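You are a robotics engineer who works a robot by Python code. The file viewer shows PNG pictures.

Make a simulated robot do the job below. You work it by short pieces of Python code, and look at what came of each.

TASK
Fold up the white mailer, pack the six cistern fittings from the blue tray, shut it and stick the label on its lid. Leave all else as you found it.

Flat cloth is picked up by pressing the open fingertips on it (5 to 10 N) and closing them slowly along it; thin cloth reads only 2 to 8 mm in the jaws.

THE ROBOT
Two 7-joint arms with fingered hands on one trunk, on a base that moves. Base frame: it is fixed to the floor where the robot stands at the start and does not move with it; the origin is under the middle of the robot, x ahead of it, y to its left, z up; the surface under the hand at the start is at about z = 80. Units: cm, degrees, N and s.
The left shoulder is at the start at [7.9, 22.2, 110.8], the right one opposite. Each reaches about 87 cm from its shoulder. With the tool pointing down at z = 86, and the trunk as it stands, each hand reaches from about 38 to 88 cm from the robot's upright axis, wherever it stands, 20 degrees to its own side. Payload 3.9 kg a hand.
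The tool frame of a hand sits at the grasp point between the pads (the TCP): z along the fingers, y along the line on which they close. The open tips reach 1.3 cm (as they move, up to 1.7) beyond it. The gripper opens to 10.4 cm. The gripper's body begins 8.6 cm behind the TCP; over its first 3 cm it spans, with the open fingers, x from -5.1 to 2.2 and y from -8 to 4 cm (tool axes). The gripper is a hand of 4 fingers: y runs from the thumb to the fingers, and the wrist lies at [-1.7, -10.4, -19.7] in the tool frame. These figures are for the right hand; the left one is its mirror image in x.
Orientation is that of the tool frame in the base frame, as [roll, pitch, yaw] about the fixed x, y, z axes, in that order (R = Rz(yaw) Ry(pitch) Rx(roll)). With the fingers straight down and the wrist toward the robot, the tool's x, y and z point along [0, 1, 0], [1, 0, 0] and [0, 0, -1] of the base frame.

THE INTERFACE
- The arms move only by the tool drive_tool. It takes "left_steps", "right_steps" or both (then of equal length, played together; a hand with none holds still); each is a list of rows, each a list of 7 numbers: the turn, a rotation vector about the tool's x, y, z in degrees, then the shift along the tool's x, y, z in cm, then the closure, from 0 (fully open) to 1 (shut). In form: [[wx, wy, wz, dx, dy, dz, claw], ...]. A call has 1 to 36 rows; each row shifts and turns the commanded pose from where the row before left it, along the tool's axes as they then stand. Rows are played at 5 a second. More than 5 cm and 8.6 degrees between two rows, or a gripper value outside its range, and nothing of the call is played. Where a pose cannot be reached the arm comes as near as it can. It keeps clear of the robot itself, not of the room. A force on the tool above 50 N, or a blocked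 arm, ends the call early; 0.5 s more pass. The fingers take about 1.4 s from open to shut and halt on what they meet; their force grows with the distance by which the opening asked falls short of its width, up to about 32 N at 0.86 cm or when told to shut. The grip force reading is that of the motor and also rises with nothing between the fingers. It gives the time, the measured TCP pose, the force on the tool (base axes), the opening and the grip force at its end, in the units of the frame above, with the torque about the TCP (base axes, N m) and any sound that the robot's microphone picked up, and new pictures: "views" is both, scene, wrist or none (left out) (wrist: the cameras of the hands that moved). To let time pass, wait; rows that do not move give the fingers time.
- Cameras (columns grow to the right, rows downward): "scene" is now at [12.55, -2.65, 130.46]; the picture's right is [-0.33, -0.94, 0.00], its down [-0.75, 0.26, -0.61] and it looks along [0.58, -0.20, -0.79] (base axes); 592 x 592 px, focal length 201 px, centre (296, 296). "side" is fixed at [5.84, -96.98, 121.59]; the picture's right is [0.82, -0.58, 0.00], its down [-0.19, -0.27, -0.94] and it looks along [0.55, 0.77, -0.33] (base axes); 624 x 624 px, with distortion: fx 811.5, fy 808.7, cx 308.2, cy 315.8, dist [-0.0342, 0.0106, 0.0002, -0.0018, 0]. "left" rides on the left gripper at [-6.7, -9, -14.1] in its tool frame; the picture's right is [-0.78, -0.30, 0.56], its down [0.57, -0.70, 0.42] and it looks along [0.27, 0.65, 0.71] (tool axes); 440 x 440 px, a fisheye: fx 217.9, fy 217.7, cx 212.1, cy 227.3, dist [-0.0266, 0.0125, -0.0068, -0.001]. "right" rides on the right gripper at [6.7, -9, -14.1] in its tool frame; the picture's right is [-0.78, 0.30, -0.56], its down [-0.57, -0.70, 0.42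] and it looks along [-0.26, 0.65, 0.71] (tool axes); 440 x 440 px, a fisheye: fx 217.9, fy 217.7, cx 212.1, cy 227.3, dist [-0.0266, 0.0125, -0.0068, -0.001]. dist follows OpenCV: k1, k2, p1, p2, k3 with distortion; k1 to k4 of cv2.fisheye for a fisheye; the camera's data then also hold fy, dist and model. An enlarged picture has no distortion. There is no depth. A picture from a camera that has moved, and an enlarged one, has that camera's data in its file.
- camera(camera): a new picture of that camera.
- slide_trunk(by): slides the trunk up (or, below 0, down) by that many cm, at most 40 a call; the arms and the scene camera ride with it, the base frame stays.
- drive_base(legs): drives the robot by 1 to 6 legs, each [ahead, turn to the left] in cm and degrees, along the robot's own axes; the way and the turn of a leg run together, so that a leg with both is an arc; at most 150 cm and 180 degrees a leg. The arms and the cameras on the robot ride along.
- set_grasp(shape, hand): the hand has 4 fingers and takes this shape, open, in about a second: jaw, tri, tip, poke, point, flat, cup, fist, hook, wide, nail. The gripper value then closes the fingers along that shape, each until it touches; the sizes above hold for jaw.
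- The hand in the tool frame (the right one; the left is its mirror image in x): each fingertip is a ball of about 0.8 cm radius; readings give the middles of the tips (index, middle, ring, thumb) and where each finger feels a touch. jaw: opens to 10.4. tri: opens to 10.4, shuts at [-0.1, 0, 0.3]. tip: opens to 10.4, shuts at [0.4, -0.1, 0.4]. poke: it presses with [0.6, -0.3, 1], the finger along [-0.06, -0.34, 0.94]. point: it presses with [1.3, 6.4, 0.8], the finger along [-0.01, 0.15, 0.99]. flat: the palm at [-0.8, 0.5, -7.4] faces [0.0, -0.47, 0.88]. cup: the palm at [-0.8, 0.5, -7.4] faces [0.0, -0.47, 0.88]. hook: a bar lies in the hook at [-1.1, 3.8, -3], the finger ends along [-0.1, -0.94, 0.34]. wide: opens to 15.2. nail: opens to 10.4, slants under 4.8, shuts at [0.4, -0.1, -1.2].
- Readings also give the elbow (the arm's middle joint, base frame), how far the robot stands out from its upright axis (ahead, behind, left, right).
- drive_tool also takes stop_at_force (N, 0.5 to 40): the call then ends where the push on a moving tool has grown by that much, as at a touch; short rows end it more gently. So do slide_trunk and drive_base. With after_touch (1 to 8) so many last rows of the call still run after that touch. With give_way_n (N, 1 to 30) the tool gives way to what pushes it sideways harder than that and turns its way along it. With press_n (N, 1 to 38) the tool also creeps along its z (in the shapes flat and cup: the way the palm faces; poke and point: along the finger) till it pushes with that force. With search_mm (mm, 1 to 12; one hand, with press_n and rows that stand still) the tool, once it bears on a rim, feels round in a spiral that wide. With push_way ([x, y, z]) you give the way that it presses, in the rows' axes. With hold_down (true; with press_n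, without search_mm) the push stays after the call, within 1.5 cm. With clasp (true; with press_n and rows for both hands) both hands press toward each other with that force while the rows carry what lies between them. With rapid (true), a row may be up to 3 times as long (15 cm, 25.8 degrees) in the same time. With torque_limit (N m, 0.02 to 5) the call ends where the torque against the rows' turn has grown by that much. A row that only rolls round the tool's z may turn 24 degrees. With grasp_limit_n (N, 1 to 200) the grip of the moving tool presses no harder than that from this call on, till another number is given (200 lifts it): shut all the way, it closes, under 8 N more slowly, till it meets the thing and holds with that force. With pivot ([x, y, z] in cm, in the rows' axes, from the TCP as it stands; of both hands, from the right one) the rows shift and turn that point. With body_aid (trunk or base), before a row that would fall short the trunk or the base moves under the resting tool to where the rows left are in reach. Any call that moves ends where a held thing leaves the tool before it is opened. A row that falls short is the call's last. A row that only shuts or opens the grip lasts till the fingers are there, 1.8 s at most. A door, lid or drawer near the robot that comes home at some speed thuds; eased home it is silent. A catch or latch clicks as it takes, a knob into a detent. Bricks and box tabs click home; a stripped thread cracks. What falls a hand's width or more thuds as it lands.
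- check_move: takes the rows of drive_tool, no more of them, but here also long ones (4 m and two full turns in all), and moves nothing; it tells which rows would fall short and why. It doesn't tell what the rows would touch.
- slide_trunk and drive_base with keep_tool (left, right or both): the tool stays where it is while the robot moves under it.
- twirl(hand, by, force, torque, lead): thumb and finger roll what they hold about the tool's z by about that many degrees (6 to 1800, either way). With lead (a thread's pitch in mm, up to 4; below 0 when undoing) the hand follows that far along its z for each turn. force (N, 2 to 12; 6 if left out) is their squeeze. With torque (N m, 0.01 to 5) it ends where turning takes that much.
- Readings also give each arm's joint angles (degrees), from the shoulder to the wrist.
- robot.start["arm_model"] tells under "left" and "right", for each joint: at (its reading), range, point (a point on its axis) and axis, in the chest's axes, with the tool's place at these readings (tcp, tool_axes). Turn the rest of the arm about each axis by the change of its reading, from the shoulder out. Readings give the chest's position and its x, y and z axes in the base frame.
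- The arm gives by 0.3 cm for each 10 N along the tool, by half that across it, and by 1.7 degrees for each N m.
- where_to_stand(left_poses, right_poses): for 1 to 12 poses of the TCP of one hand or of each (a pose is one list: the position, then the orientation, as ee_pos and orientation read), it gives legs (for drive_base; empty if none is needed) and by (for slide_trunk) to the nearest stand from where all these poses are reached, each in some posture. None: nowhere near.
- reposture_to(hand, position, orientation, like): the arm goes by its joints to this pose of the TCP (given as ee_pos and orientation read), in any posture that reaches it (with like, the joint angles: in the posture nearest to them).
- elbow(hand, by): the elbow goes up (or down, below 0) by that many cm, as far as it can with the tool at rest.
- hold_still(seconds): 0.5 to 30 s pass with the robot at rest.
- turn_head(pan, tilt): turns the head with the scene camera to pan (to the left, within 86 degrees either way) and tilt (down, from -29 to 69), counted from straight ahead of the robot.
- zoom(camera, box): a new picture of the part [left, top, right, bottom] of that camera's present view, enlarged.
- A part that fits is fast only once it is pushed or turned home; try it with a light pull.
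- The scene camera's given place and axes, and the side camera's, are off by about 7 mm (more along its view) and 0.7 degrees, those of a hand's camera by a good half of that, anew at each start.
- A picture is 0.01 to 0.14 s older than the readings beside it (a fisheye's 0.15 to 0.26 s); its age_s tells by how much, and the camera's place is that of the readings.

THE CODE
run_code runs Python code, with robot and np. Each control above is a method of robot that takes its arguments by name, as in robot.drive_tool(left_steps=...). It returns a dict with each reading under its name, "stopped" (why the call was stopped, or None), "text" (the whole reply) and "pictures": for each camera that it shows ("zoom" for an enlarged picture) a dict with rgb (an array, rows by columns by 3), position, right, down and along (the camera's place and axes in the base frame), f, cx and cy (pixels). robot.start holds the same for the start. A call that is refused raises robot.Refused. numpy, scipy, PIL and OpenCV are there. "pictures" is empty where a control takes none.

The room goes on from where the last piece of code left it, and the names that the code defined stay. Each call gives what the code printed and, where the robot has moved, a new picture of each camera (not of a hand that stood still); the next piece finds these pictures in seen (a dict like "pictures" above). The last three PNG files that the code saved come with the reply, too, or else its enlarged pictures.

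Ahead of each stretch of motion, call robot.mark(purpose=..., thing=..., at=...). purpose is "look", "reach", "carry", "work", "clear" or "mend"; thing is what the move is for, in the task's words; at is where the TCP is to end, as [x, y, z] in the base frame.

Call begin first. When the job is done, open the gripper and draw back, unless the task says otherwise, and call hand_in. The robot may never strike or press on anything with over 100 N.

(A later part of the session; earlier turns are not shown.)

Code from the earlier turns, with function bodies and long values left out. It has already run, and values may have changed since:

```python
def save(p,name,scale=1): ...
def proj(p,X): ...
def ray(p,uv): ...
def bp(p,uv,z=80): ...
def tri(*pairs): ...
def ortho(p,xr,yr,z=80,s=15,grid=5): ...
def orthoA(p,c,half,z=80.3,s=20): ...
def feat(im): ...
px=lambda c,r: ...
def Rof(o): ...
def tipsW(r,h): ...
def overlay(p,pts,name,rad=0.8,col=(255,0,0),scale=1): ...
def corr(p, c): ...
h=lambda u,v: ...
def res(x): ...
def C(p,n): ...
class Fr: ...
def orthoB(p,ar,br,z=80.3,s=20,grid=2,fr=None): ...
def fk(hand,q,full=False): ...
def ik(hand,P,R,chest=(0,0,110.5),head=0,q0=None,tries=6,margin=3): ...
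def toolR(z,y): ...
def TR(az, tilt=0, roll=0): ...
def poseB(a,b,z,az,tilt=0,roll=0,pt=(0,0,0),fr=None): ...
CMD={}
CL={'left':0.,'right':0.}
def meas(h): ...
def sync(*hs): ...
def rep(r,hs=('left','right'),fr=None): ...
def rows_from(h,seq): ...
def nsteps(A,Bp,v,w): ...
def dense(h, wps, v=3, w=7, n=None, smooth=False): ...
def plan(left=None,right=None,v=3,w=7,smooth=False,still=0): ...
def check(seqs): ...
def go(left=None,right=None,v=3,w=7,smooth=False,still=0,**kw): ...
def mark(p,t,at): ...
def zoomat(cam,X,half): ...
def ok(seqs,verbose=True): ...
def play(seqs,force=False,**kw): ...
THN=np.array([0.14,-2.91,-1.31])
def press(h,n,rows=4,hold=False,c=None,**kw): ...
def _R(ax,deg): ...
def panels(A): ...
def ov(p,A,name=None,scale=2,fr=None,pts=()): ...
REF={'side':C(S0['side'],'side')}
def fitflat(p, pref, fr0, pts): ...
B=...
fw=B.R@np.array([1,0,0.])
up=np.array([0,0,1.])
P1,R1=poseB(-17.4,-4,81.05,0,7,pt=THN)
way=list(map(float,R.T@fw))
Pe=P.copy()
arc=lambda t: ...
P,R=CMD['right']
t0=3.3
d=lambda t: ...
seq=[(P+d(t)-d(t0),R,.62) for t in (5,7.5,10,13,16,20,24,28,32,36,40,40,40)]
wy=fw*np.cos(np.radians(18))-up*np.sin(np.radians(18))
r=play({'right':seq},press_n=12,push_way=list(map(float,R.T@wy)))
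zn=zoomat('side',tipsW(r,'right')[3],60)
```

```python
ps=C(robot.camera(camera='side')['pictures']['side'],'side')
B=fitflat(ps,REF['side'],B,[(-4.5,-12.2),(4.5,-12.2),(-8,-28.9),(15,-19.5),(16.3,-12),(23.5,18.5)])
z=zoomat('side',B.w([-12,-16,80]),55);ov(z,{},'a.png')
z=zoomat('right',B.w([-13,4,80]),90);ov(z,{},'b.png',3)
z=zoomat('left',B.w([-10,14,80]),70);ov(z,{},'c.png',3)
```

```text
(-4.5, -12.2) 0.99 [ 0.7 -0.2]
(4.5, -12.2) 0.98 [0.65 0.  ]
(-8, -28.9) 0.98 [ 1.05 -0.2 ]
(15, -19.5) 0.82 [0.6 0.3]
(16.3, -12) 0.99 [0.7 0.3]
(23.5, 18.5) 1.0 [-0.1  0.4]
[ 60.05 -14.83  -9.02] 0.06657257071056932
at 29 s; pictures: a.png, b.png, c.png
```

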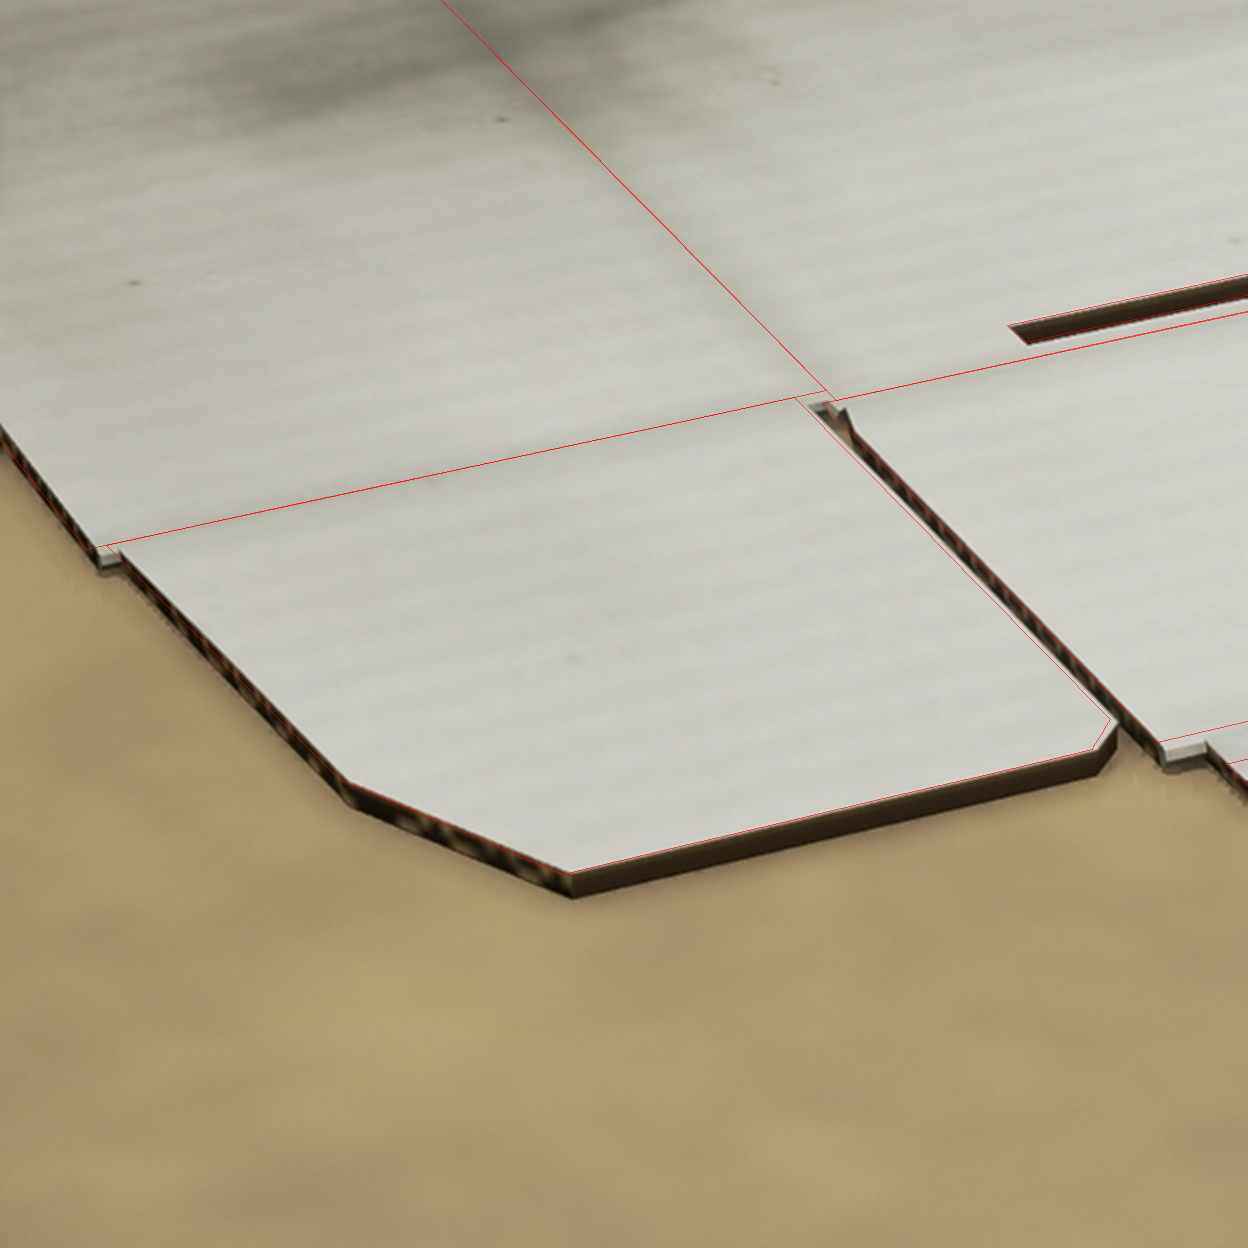

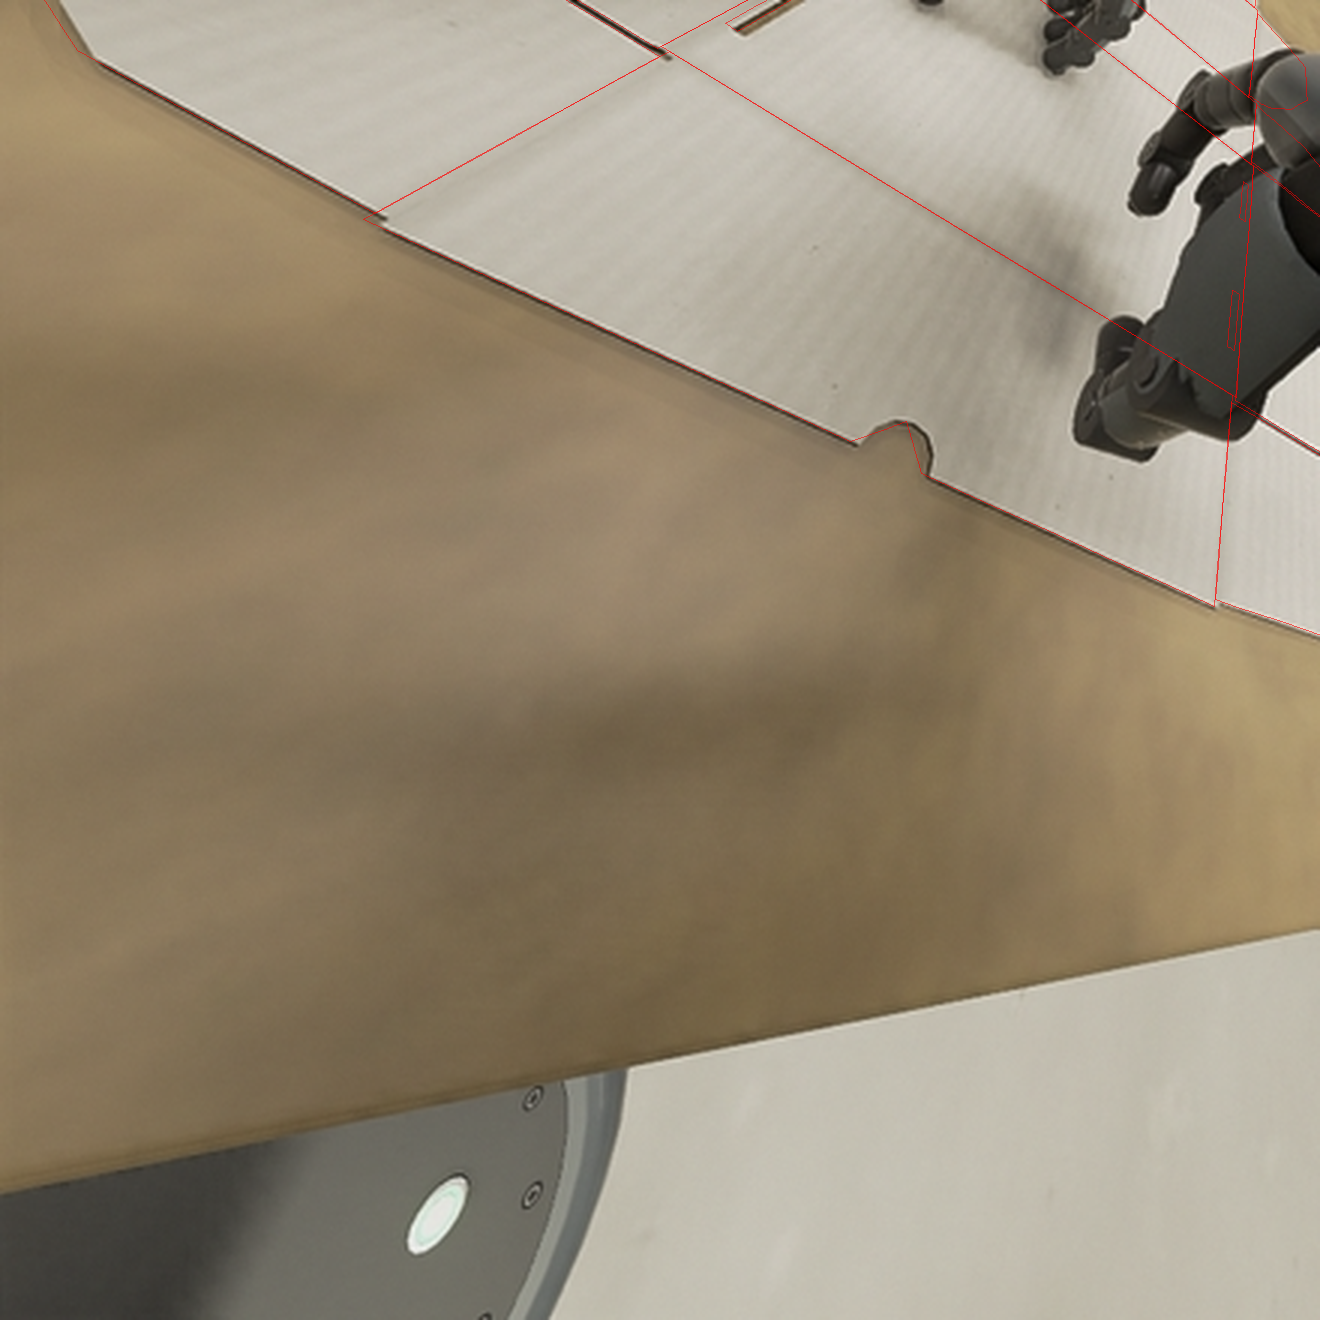

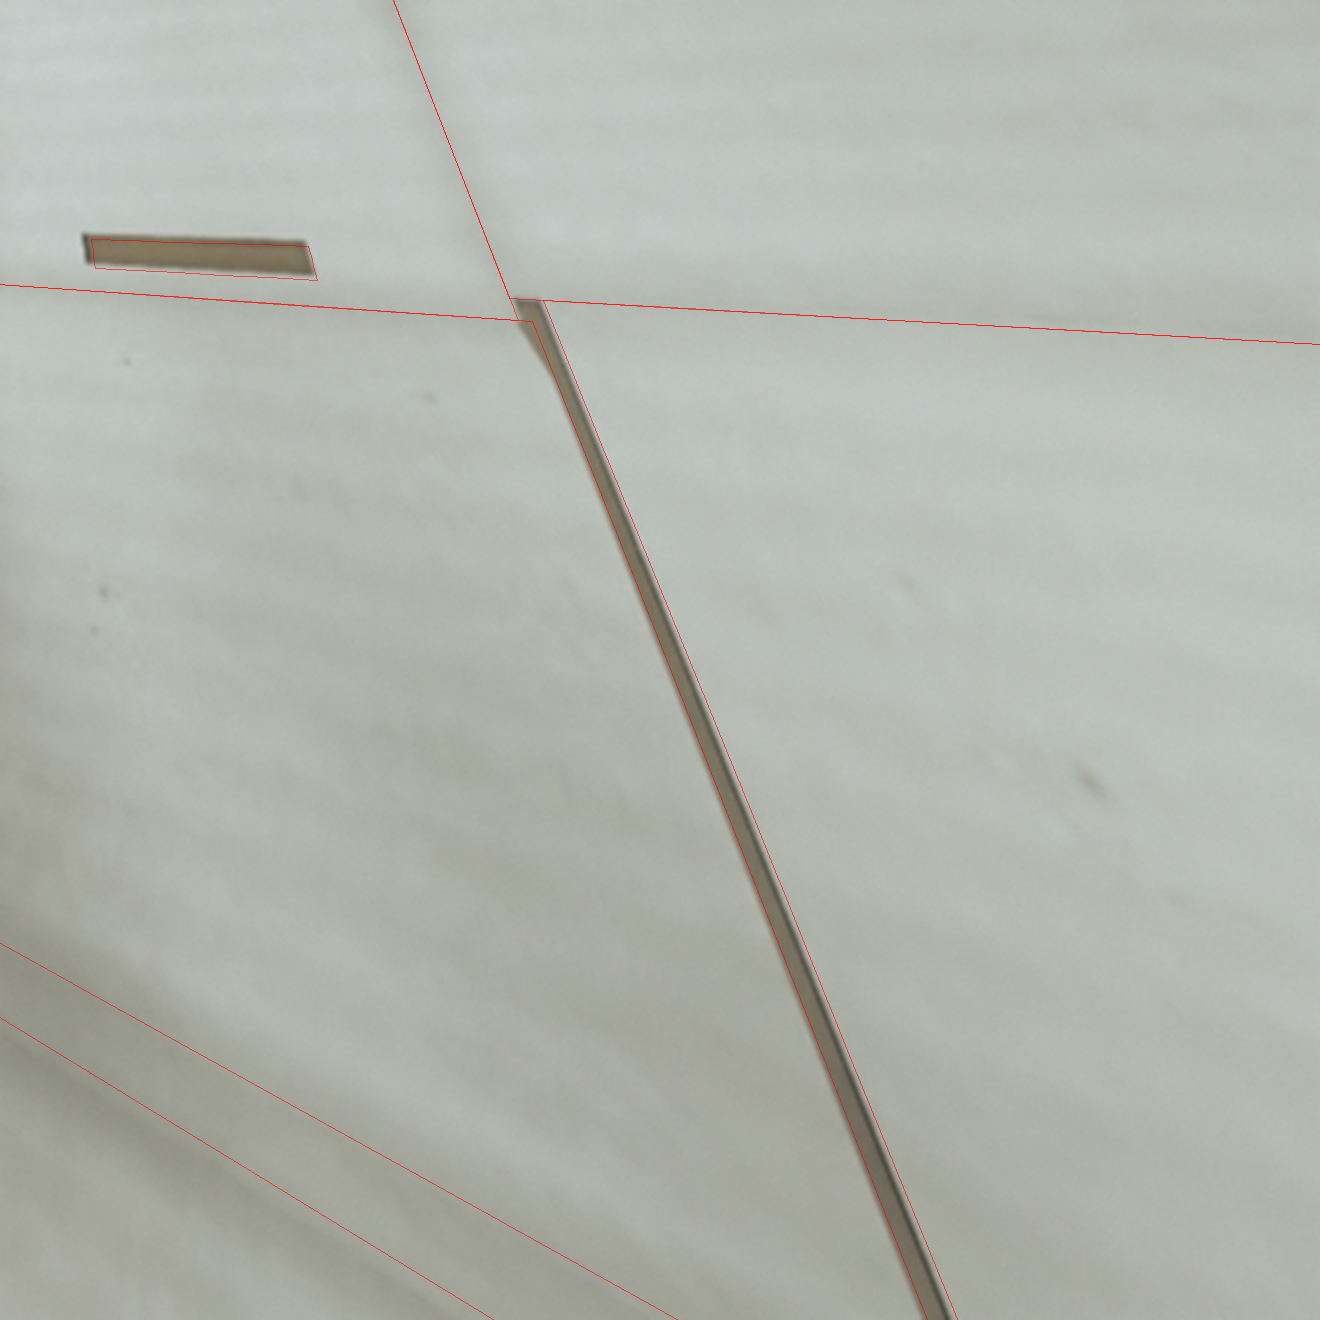

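```python
sc=C(robot.camera(camera='scene')['pictures']['scene'],'scene');sd=C(robot.camera(camera='side')['pictures']['side'],'side')
zq=C(robot.zoom(camera='scene',box=[90,330,230,470])['pictures']['zoom'],'scene')
zq2=C(robot.zoom(camera='side',box=[0,220,160,380])['pictures']['zoom'],'side')
ortho(sc,(25,50),(-70,30),80,14,grid=5).save('a.png');save(zq,'b.png');save(zq2,'c.png')
Bn=Fr(39.3,-12,1.2)
tests=[('right','front',(-15,-6,79,0,30,0,THN)),('right','padR0',(-7,-28,79,90,45,0,(-2,1,0))),('right','padR0b',(-7,-28,79,45,55,0,(-1,1,0))),('right','padR1',(-3,-13,95,90,25,0,(-1,3,0))),('right','pinchR',(0,-12.5,84,90,0)),('right','holdR',(0,-5,81.5,65,0)),
('left','padL0',(-7,28,79,-90,45,0,(2,1,0))),('left','padL0b',(-7,28,79,-45,55,0,(1,1,0))),('left','padL1',(-3,13,95,-90,25,0,(1,3,0))),('left','pinchL',(0,12.5,84,-90,0)),('left','holdL',(0,5,81.5,-65,0)),('left','wingL',(31,15,83,0,-20,0,(1,3,0))),('right','wingR',(31,-15,83,0,-20,0,(-1,3,0)))]
for (x,y,head) in [(-13,2.5,-11.4),(-13,1,-4),(-13,-12,1)]:
    print('---',x,y,head)
    for hd,n,a in tests:
        P,R=poseB(*a,fr=Bn)
        e,q,pts=ik(hd,P,R,(x,y,120.5),head,tries=3);print(hd,n,round(e,1),q.round(0),'elb',pts[3].round(0),'wr',pts[5].round(0))
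```

```text
--- -13 2.5 -11.4
right front 0.0 [-36.   2. -27. 120. -14. -20.   4.] elb [-25. -16.  96.] wr [  9. -20.  91.]
right padR0 4.3 [  43.   41.  -32.   22.  128. -112. -121.] elb [  8. -40. 107.] wr [ 30. -60.  88.]
right padR0b 0.0 [  16.   13.   46.   61.   88. -100.  -98.] elb [ -2. -31.  95.] wr [ 18. -57.  81.]
right padR1 0.0 [  30.   26.    6.   84.   92. -112.  -72.] elb [  5. -35. 100.] wr [ 38. -46. 107.]
right pinchR 0.0 [  33.   22.  -13.   81.   67. -100.  -75.] elb [  7. -33. 100.] wr [ 41. -35. 104.]
right holdR 0.0 [ 22.  16. -17.  94.  51. -85. -48.] elb [  2. -29.  96.] wr [ 37. -27. 101.]
left padL0 0.0 [  -8.    7.   25.   97.   92. -104.  -89.] elb [-2. 28. 92.] wr [31. 38. 85.]
left padL0b 0.0 [-32.  40. -26. 103.   6.  36.  13.] elb [-11.  42. 100.] wr [16. 32. 81.]
left padL1 0.0 [  4.  17.   0. 124.  74. -88. -47.] elb [ 5. 30. 93.] wr [ 36.  21. 107.]
left pinchL 0.0 [ 17.  20. -20. 107.  52. -86. -41.] elb [11. 29. 95.] wr [ 41.  11. 104.]
left holdL 0.0 [ 16.  12. -31. 103.  27. -73. -13.] elb [10. 25. 94.] wr [ 36.   3. 101.]
left wingL 3.3 [ 78.  15. -89.  21.  89. -55.  38.] elb [ 27.  15. 115.] wr [ 60.   5. 106.]
right wingR 9.0 [ 78.  13. -86.  21.  90. -49.  13.] elb [ 20. -23. 115.] wr [ 54. -26. 107.]
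--- -13 1 -4
right front 0.0 [-43.  -3. -24. 123. -15. -17.   3.] elb [-25. -16.  97.] wr [  9. -20.  91.]
right padR0 2.6 [  37.   49.  -36.   24.  139. -112. -123.] elb [ 10. -41. 107.] wr [ 31. -61.  87.]
right padR0b 0.0 [   8.   12.   51.   70.   92. -100.  -95.] elb [ -2. -30.  93.] wr [ 18. -57.  81.]
right padR1 0.0 [  21.   29.   14.   93.   94. -112.  -68.] elb [  5. -36.  98.] wr [ 38. -46. 107.]
right pinchR 0.0 [  24.   24.   -5.   90.   65. -102.  -72.] elb [  7. -33.  98.] wr [ 41. -35. 104.]
right holdR 0.0 [ 15.  21. -14. 102.  52. -83. -45.] elb [  2. -32.  95.] wr [ 37. -27. 101.]
left padL0 0.0 [   0.    3.   24.   92.   86. -109.  -89.] elb [-1. 25. 92.] wr [31. 38. 85.]
left padL0b 0.0 [-23.  43. -32. 100.   6.  35.  16.] elb [-12.  42. 100.] wr [16. 32. 81.]
left padL1 0.0 [ 11.  14.  -5. 118.  74. -90. -49.] elb [ 5. 29. 93.] wr [ 36.  21. 107.]
left pinchL 0.0 [ 22.  14. -24. 100.  51. -88. -45.] elb [10. 27. 95.] wr [ 41.  11. 104.]
left holdL 0.0 [ 20.   7. -34.  98.  29. -73. -16.] elb [ 8. 23. 94.] wr [ 36.   3. 101.]
left wingL 5.3 [ 80.   9. -92.  21.  89. -53.  38.] elb [ 25.  15. 115.] wr [ 58.   6. 107.]
right wingR 6.6 [ 76.  20. -83.  21.  90. -51.  13.] elb [ 23. -24. 115.] wr [ 57. -26. 107.]
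--- -13 -12 1
right front 0.0 [-21.  27. -50. 113. -68. -48.  84.] elb [-15. -45.  95.] wr [  9. -20.  91.]
right padR0 0.0 [  10.   27.   18.   66.  102. -112.  -98.] elb [  3. -48.  96.] wr [ 33. -62.  85.]
right padR0b 0.0 [ -5.  -6.  45.  95.  91. -92. -92.] elb [ -6. -33.  91.] wr [ 18. -57.  81.]
right padR1 0.0 [  14.   15.   12.  109.   83. -107.  -59.] elb [  5. -42.  94.] wr [ 38. -46. 107.]
right pinchR 0.0 [ 20.  20. -12. 100.  60. -96. -59.] elb [  8. -42.  96.] wr [ 41. -35. 104.]
right holdR 0.0 [ 15.  18. -25. 105.  42. -77. -30.] elb [  5. -41.  94.] wr [ 37. -27. 101.]
left padL0 0.0 [   9.   23.   20.   71.   99. -112.  -96.] elb [ 1. 22. 95.] wr [31. 38. 85.]
left padL0b 0.0 [ -9.  -6.  39.  98.  93. -87. -93.] elb [-9.  9. 92.] wr [16. 32. 81.]
left padL1 0.0 [  14.   15.    9.  111.   82. -105.  -57.] elb [ 4. 18. 94.] wr [ 36.  21. 107.]
left pinchL 0.0 [ 20.  19. -14. 100.  59. -95. -57.] elb [ 7. 18. 96.] wr [ 41.  11. 104.]
left holdL 0.0 [ 16.  16. -27. 104.  40. -76. -28.] elb [ 5. 17. 94.] wr [ 36.   3. 101.]
left wingL 5.1 [ 78.  14. -88.  21.  89. -53.  26.] elb [ 24.   8. 115.] wr [ 58.   5. 107.]
right wingR 5.1 [ 78.  15. -87.  21.  90. -53.  24.] elb [ 24. -31. 115.] wr [ 59. -28. 107.]
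at 29 s; pictures: a.png, b.png, c.png
```

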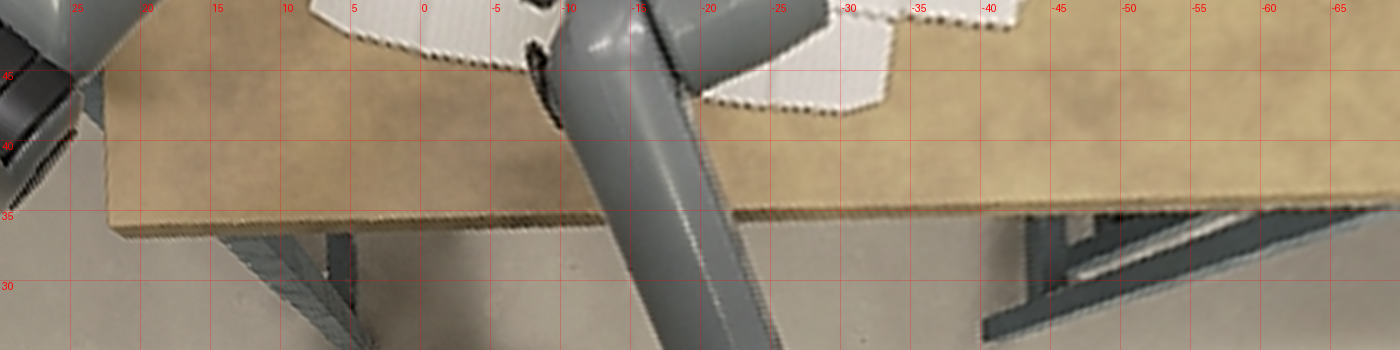

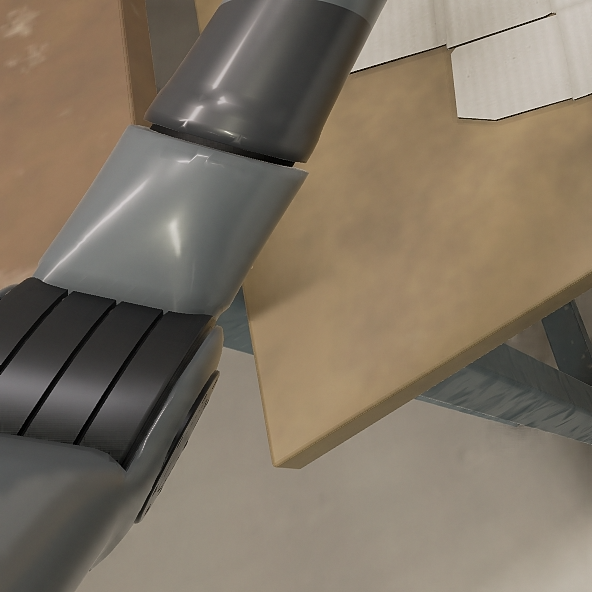

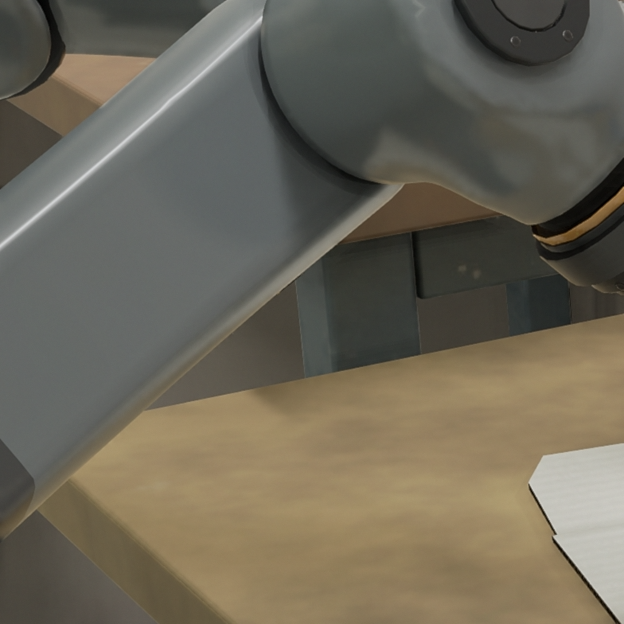

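```python
mark('carry','white mailer',[42,-3,81.5])
r=press('left',6,4,hold=True)
rel=(B.l(meas('left')[0]),B.R.T@meas('left')[1])
r=rep(robot.drive_base(legs=[[-17,5]]));print(r['robot x, y, heading'],r['left_ee_pos'])
sync()
def fromhand(h,rel):
    P,R=meas(h);Rb=R@rel[1].T;yaw=np.degrees(np.arctan2(Rb[1,0],Rb[0,0]));f=Fr(0,0,yaw);o=P-f.w(rel[0]);return Fr(o[0],o[1],yaw)
Bg=fromhand('left',rel);print(Bg.o,Bg.yaw)
ps=C(robot.camera(camera='side')['pictures']['side'],'side')
ov(ps,{},'a.png',fr=Bg)
```

```text
t 30.5 stopped: None
  left B [ 2.81  5.89 81.63] ori [179.9, -0.2, 13.6] F(B) [2.13 0.64 5.6 ] w 5.22 gf 0.0 q [ 35  16 -29  79  50 -69 -32]
  * left_mean force [3.52, 0.21, 11.69]
  * left_still pressing with 6
  * left_touch [[-1.53, 3.69, 1.29], [1.0, 3.23, 1.23], None, [-0.38, -3.77, 1.33]]
  * right_mean force [-0.04, -0.22, 0.22]
  * left joints allow a turn about the tool's z of [50.0, -70.0]
t 32.6 stopped: None
  left B [-14.62  11.43  81.55] ori [179.6, 0.0, 18.8] F(B) [-2.02  2.51  7.1 ] w 5.04 gf 0.0 q [ 35  16 -28  79  50 -69 -32]
  right B [-25.79   0.66  84.38] ori [173.1, -0.2, 84.9] F(B) [0.48 0.79 0.5 ] w 3.96 gf 0.0 q [  0   9 -37 115 -19 -74  38]
  * left_touch [[-1.43, 3.33, 1.3], [1.08, 3.17, 1.29], None, None]
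[-14.82, 2.52, -6.3] [47.4, -1.25, 81.55]
[44.2  -6.94  0.  ] -3.8169050994284532
at 33 s; pictures: scene, right, left, side, a.png
```

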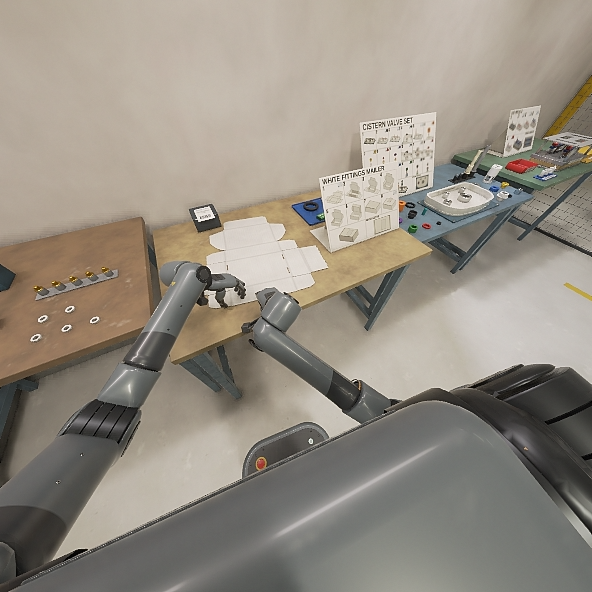

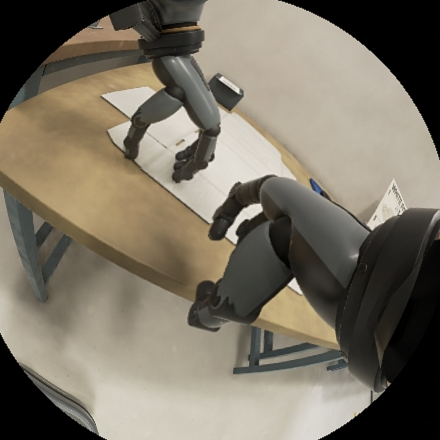

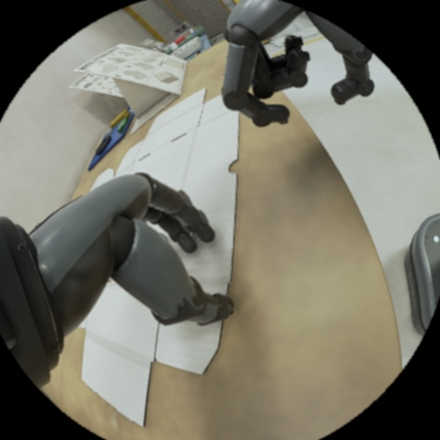

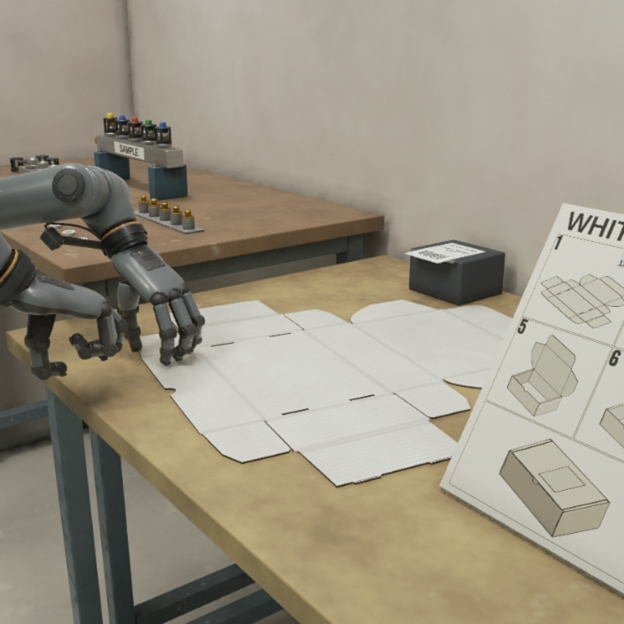

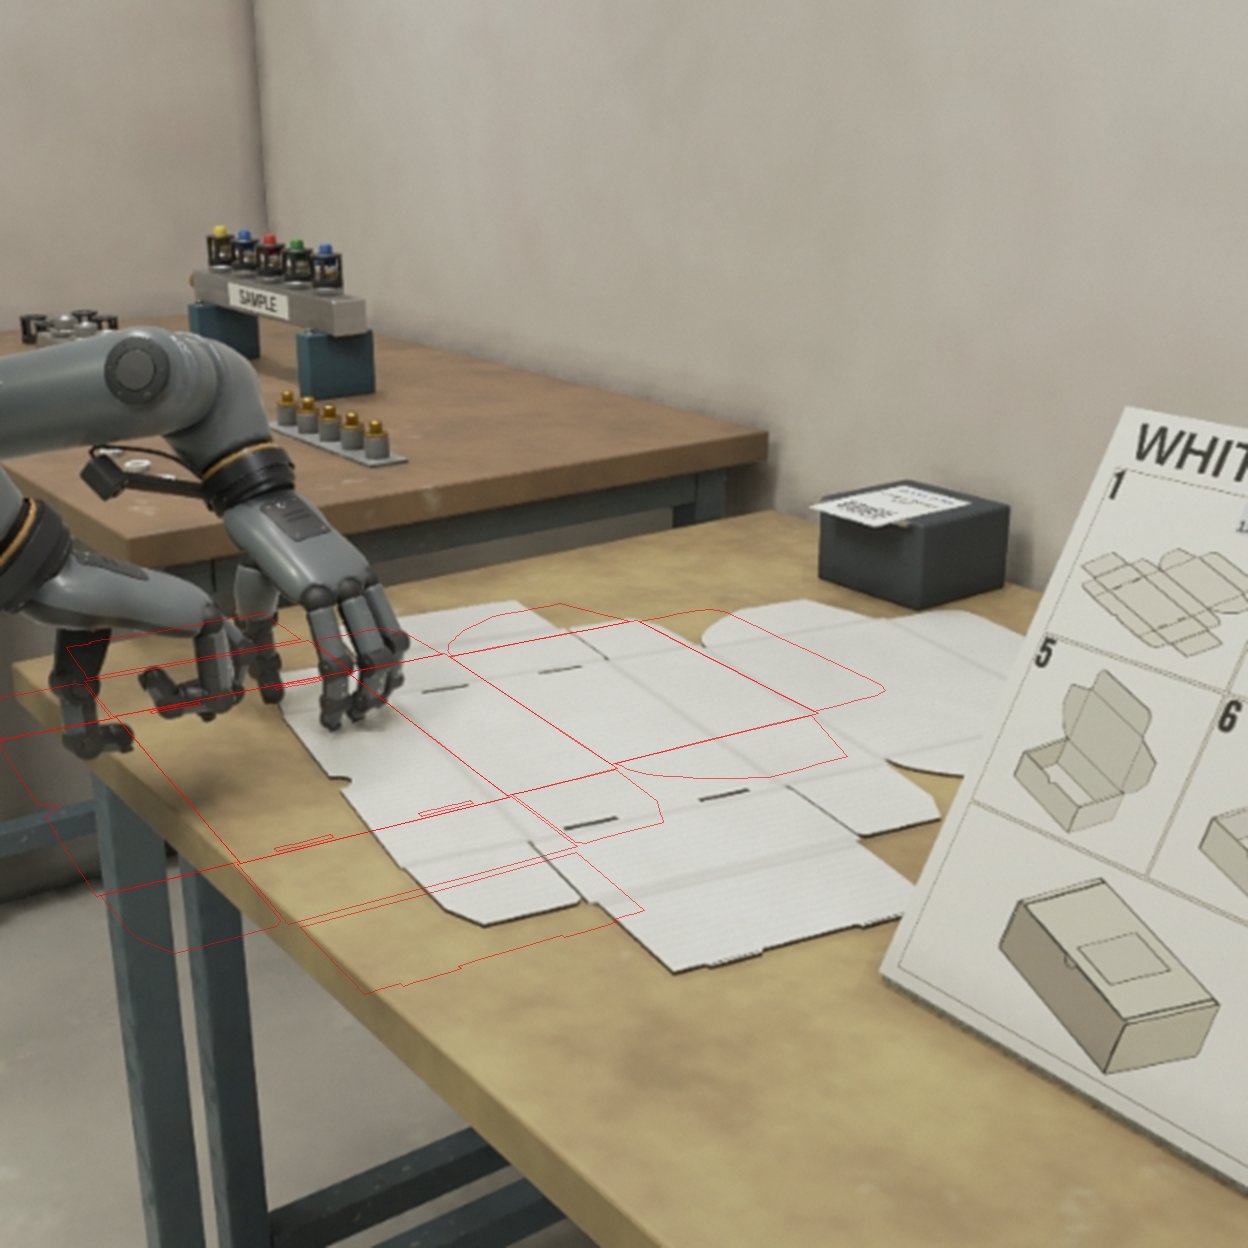

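```python
B=fitflat(ps,REF['side'],B,[(-4.5,-12.2),(4.5,-12.2),(-8,-28.9),(4.5,12.2),(16.3,-12),(23.5,18.5)])
PT={'right':np.array([1.3,6.28,0.]),'left':np.array([-1.3,6.28,0.])}
pl=poseB(-1.5,10,88,-5,22,pt=PT['left']);pr=poseB(-1.5,-10,88,15,22,pt=PT['right'])
mark('mend','white mailer',pl[0])
P,R=CMD['left'];P2,R2=CMD['right']
s=plan(left=[(P+up*3,R),pl],right=[(P2+up*1.5+fw*2,R2),pr],v=3,w=8,smooth=True)
play(s)
rep(robot.set_grasp(shape='point',hand='left'),());r=rep(robot.set_grasp(shape='point',hand='right'));CL['left']=CL['right']=0
print(r['left_fingertips'],r['right_fingertips']);print(B.l(tipsW(r,'left')),B.l(tipsW(r,'right')))
save(zoomat('side',tipsW(r,'right')[0]-fw*6,130),'a.png',2)
```

```text
(-4.5, -12.2) 0.99 [-0.05  0.1 ]
(4.5, -12.2) 0.98 [-0.1   0.05]
(-8, -28.9) 0.99 [-0.1  0.1]
(4.5, 12.2) 0.98 [0.   0.05]
(16.3, -12) 0.99 [-0.1   0.05]
(23.5, 18.5) 1.0 [-0.2  0. ]
[ 59.97 -14.76  -9.05] 0.12682066156817484
t 35.6 stopped: None
  left B [-7.23 11.74 85.57] ori [158.1, 0.2, 76.2] F(B) [0.33 0.46 0.1 ] w 5.16 gf 0.0 q [ 26   8 -34  79 -15 -47  44]
  right B [ -6.91 -12.61  85.7 ] ori [158.1, 0.2, 95.9] F(B) [0.1  0.02 0.4 ] w 3.96 gf 0.1 q [ 17  28 -22  93  15 -40  21]
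  * left joints allow a turn about the tool's z of [120.0, -40.0]
  * right joints allow a turn about the tool's z of [180.0, -200.0]
    left off by [-0.05 -0.07 -0.08] 0.3 deg
    right off by [-0.13  0.16  0.05] 0.2 deg
t 37.2 stopped: None
t 38.8 stopped: None
  left B [-7.22 11.7  85.56] ori [158.3, 0.2, 76.1] F(B) [ 0.53 -0.12 -0.4 ] w 0.0 gf 0.1 q [ 26   8 -34  79 -15 -47  44]
  right B [ -6.9  -12.63  85.69] ori [158.3, 0.3, 95.9] F(B) [-0.32  0.76 -1.1 ] w 0.02 gf 0.0 q [ 17  28 -22  93  15 -40  21]
[[-1.26, 6.15, 0.01], [1.04, -0.67, -5.68], [3.08, -1.05, -6.08], [-1.82, 3.01, -2.55]] [[1.3, 6.59, -0.18], [-1.09, -0.8, -5.04], [-3.0, -1.04, -5.78], [2.06, 3.25, -2.8]]
[[ -1.63   9.97  87.83]
 [ -9.84  12.98  90.59]
 [-10.17  15.06  90.81]
 [ -5.52   9.74  89.05]] [[ -1.39  -9.79  88.29]
 [ -9.14 -14.33  90.08]
 [ -9.13 -16.3   90.69]
 [ -5.52 -10.1   89.48]]
at 39 s; pictures: scene, right, left, side, a.png
```

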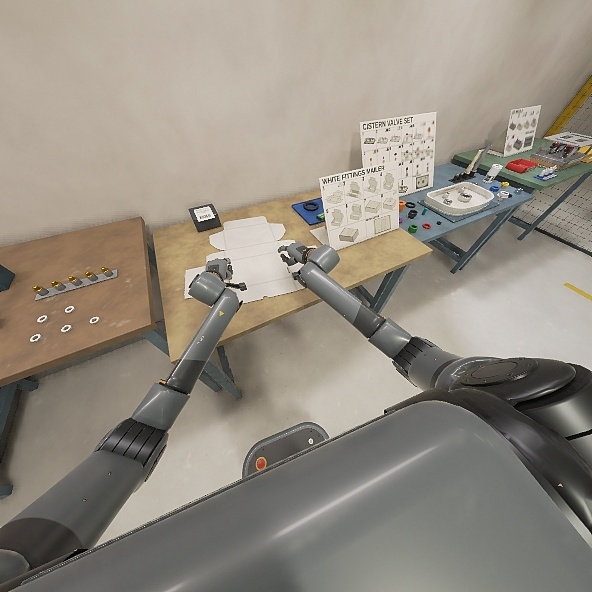

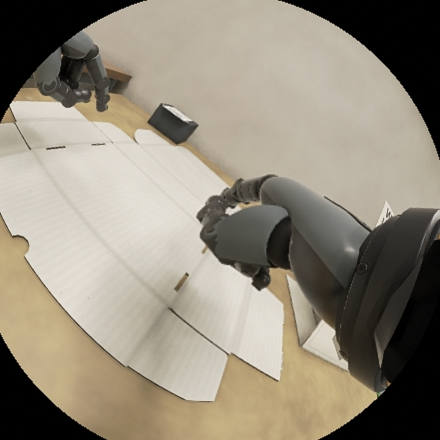

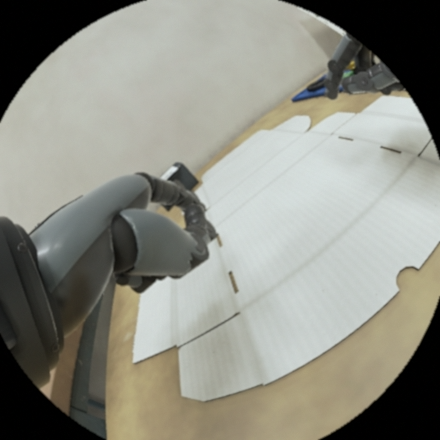

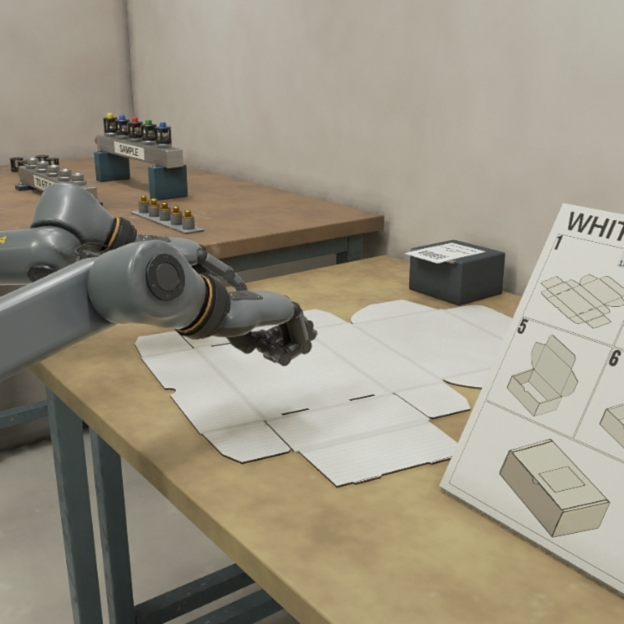

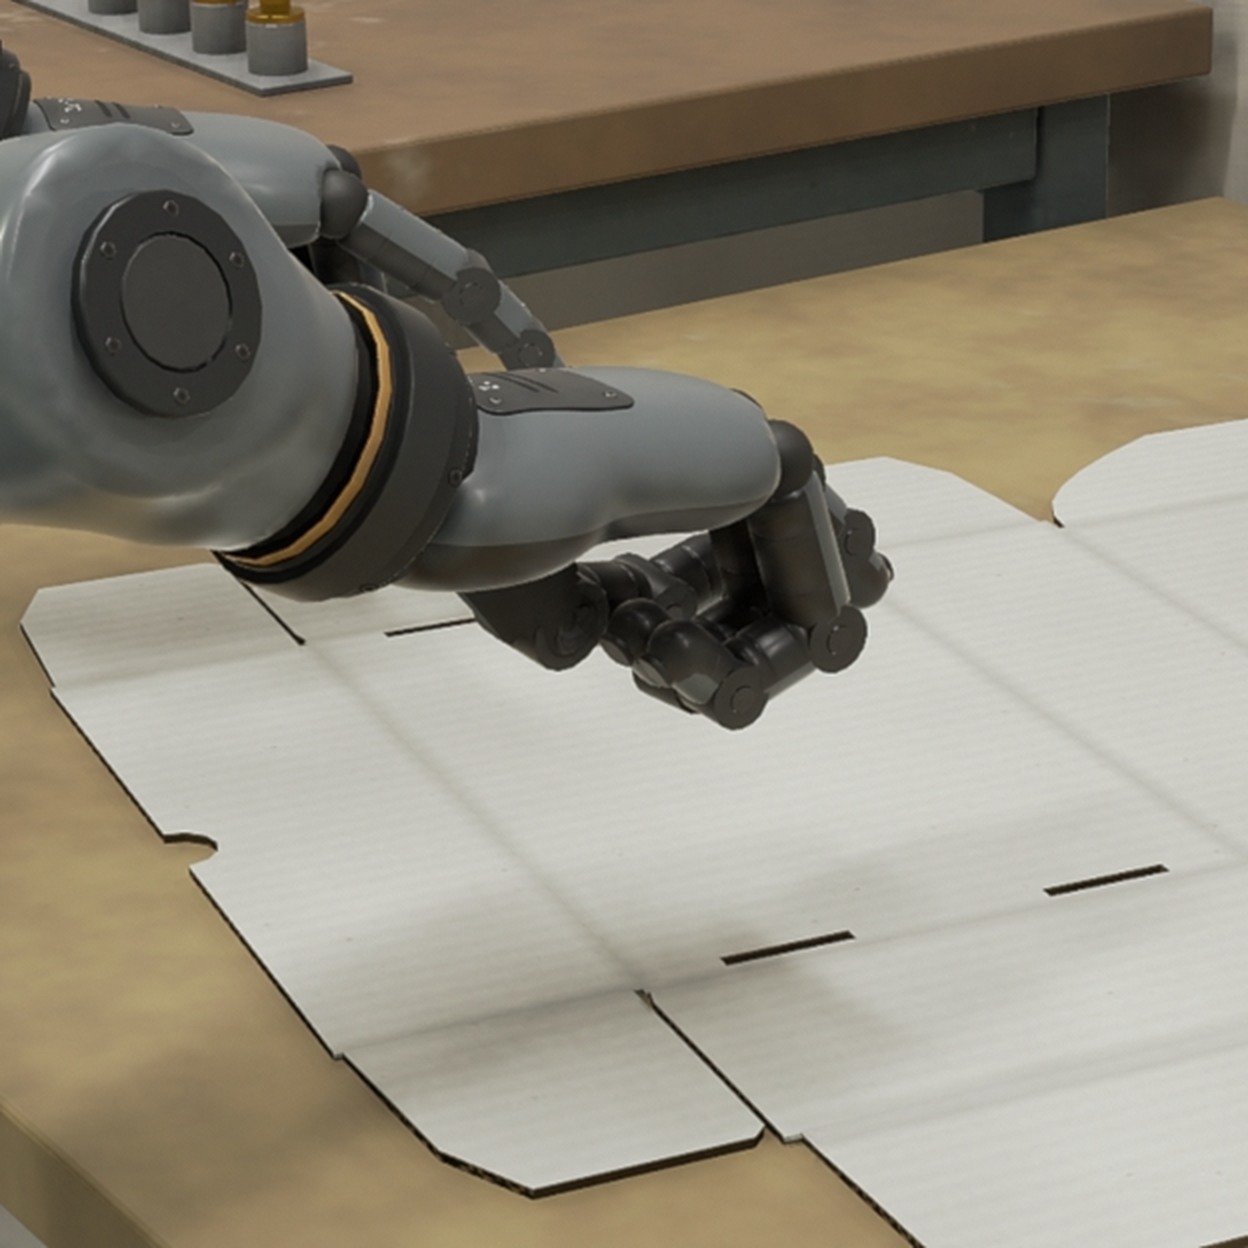

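```python
PT={'right':np.array([1.3,6.45,-0.1]),'left':np.array([-1.26,6.2,0.])}
Bt=Fr(38.7,-9,1.5)
def frmix(A,Bb,t): o=A.o+(Bb.o-A.o)*t;return Fr(o[0],o[1],A.yaw+(Bb.yaw-A.yaw)*t)
def two(fr,z): return poseB(-1.5,10,z,-5,18,pt=PT['left'],fr=fr),poseB(-1.5,-10,z,15,18,pt=PT['right'],fr=fr)
pl,pr=two(B,81.15)
mark('reach','white mailer',pl[0])
go(left=[pl],right=[pr],v=2)
dn=list(map(float,pl[1].T@-up))
seqs={'left':[],'right':[]}
for t in [0,0,0,0,0.04,0.1,0.17,0.24,0.3]:
    a,b=two(frmix(B,Bt,t),81.15);seqs['left'].append((*a,0));seqs['right'].append((*b,0))
mark('carry','white mailer',two(Bt,81.15)[0][0])
r=play(seqs,press_n=5,push_way=dn)
Bg=frmix(B,Bt,0.3)
ps=C(robot.camera(camera='side')['pictures']['side'],'side');ov(ps,{},'a.png',fr=Bg)
```

```text
t 40.1 stopped: None
  left B [-7.4  11.83 79.14] ori [161.9, -0.1, 76.2] F(B) [ 0.11 -0.08  0.  ] w 0.0 gf 0.0 q [ 30  13 -43  69 -14 -42  56]
  right B [ -7.16 -12.81  79.07] ori [162.0, 0.0, 96.0] F(B) [-0.84  0.17  0.6 ] w 0.02 gf 0.1 q [ 17  26 -24  83  14 -36  20]
  * left joints allow a turn about the tool's z of [50.0, -70.0]
  * right joints allow a turn about the tool's z of [140.0, -100.0]
    left off by [-0.14  0.06 -0.09] 0.3 deg
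    right off by [-0.1   0.03  0.01] 0.0 deg
t 42.4 stopped: None
  left B [-14.47  11.88  78.77] ori [161.1, 0.5, 78.8] F(B) [ 0.29 -1.17  5.6 ] w 0.0 gf 0.0 q [ 17  14 -43  85 -23 -48  59]
  right B [-12.97 -12.4   78.78] ori [161.4, 0.1, 99.0] F(B) [ 1.33 -0.7   5.8 ] w 0.02 gf 0.1 q [  7  29 -24  95  14 -35  19]
  * left_touch [[-1.34, 6.32, 0.54], None, None, None]
  * right_touch [[1.26, 6.21, 0.52], None, None, None]
  * left joints allow a turn about the tool's z of [70.0, -40.0]
  * right joints allow a turn about the tool's z of [50.0, -210.0]
    left off by [ 0.01 -0.17 -0.46] 1.1 deg
    right off by [-0.06  0.11 -0.28] 0.6 deg
at 42 s; pictures: scene, right, left, side, a.png
```

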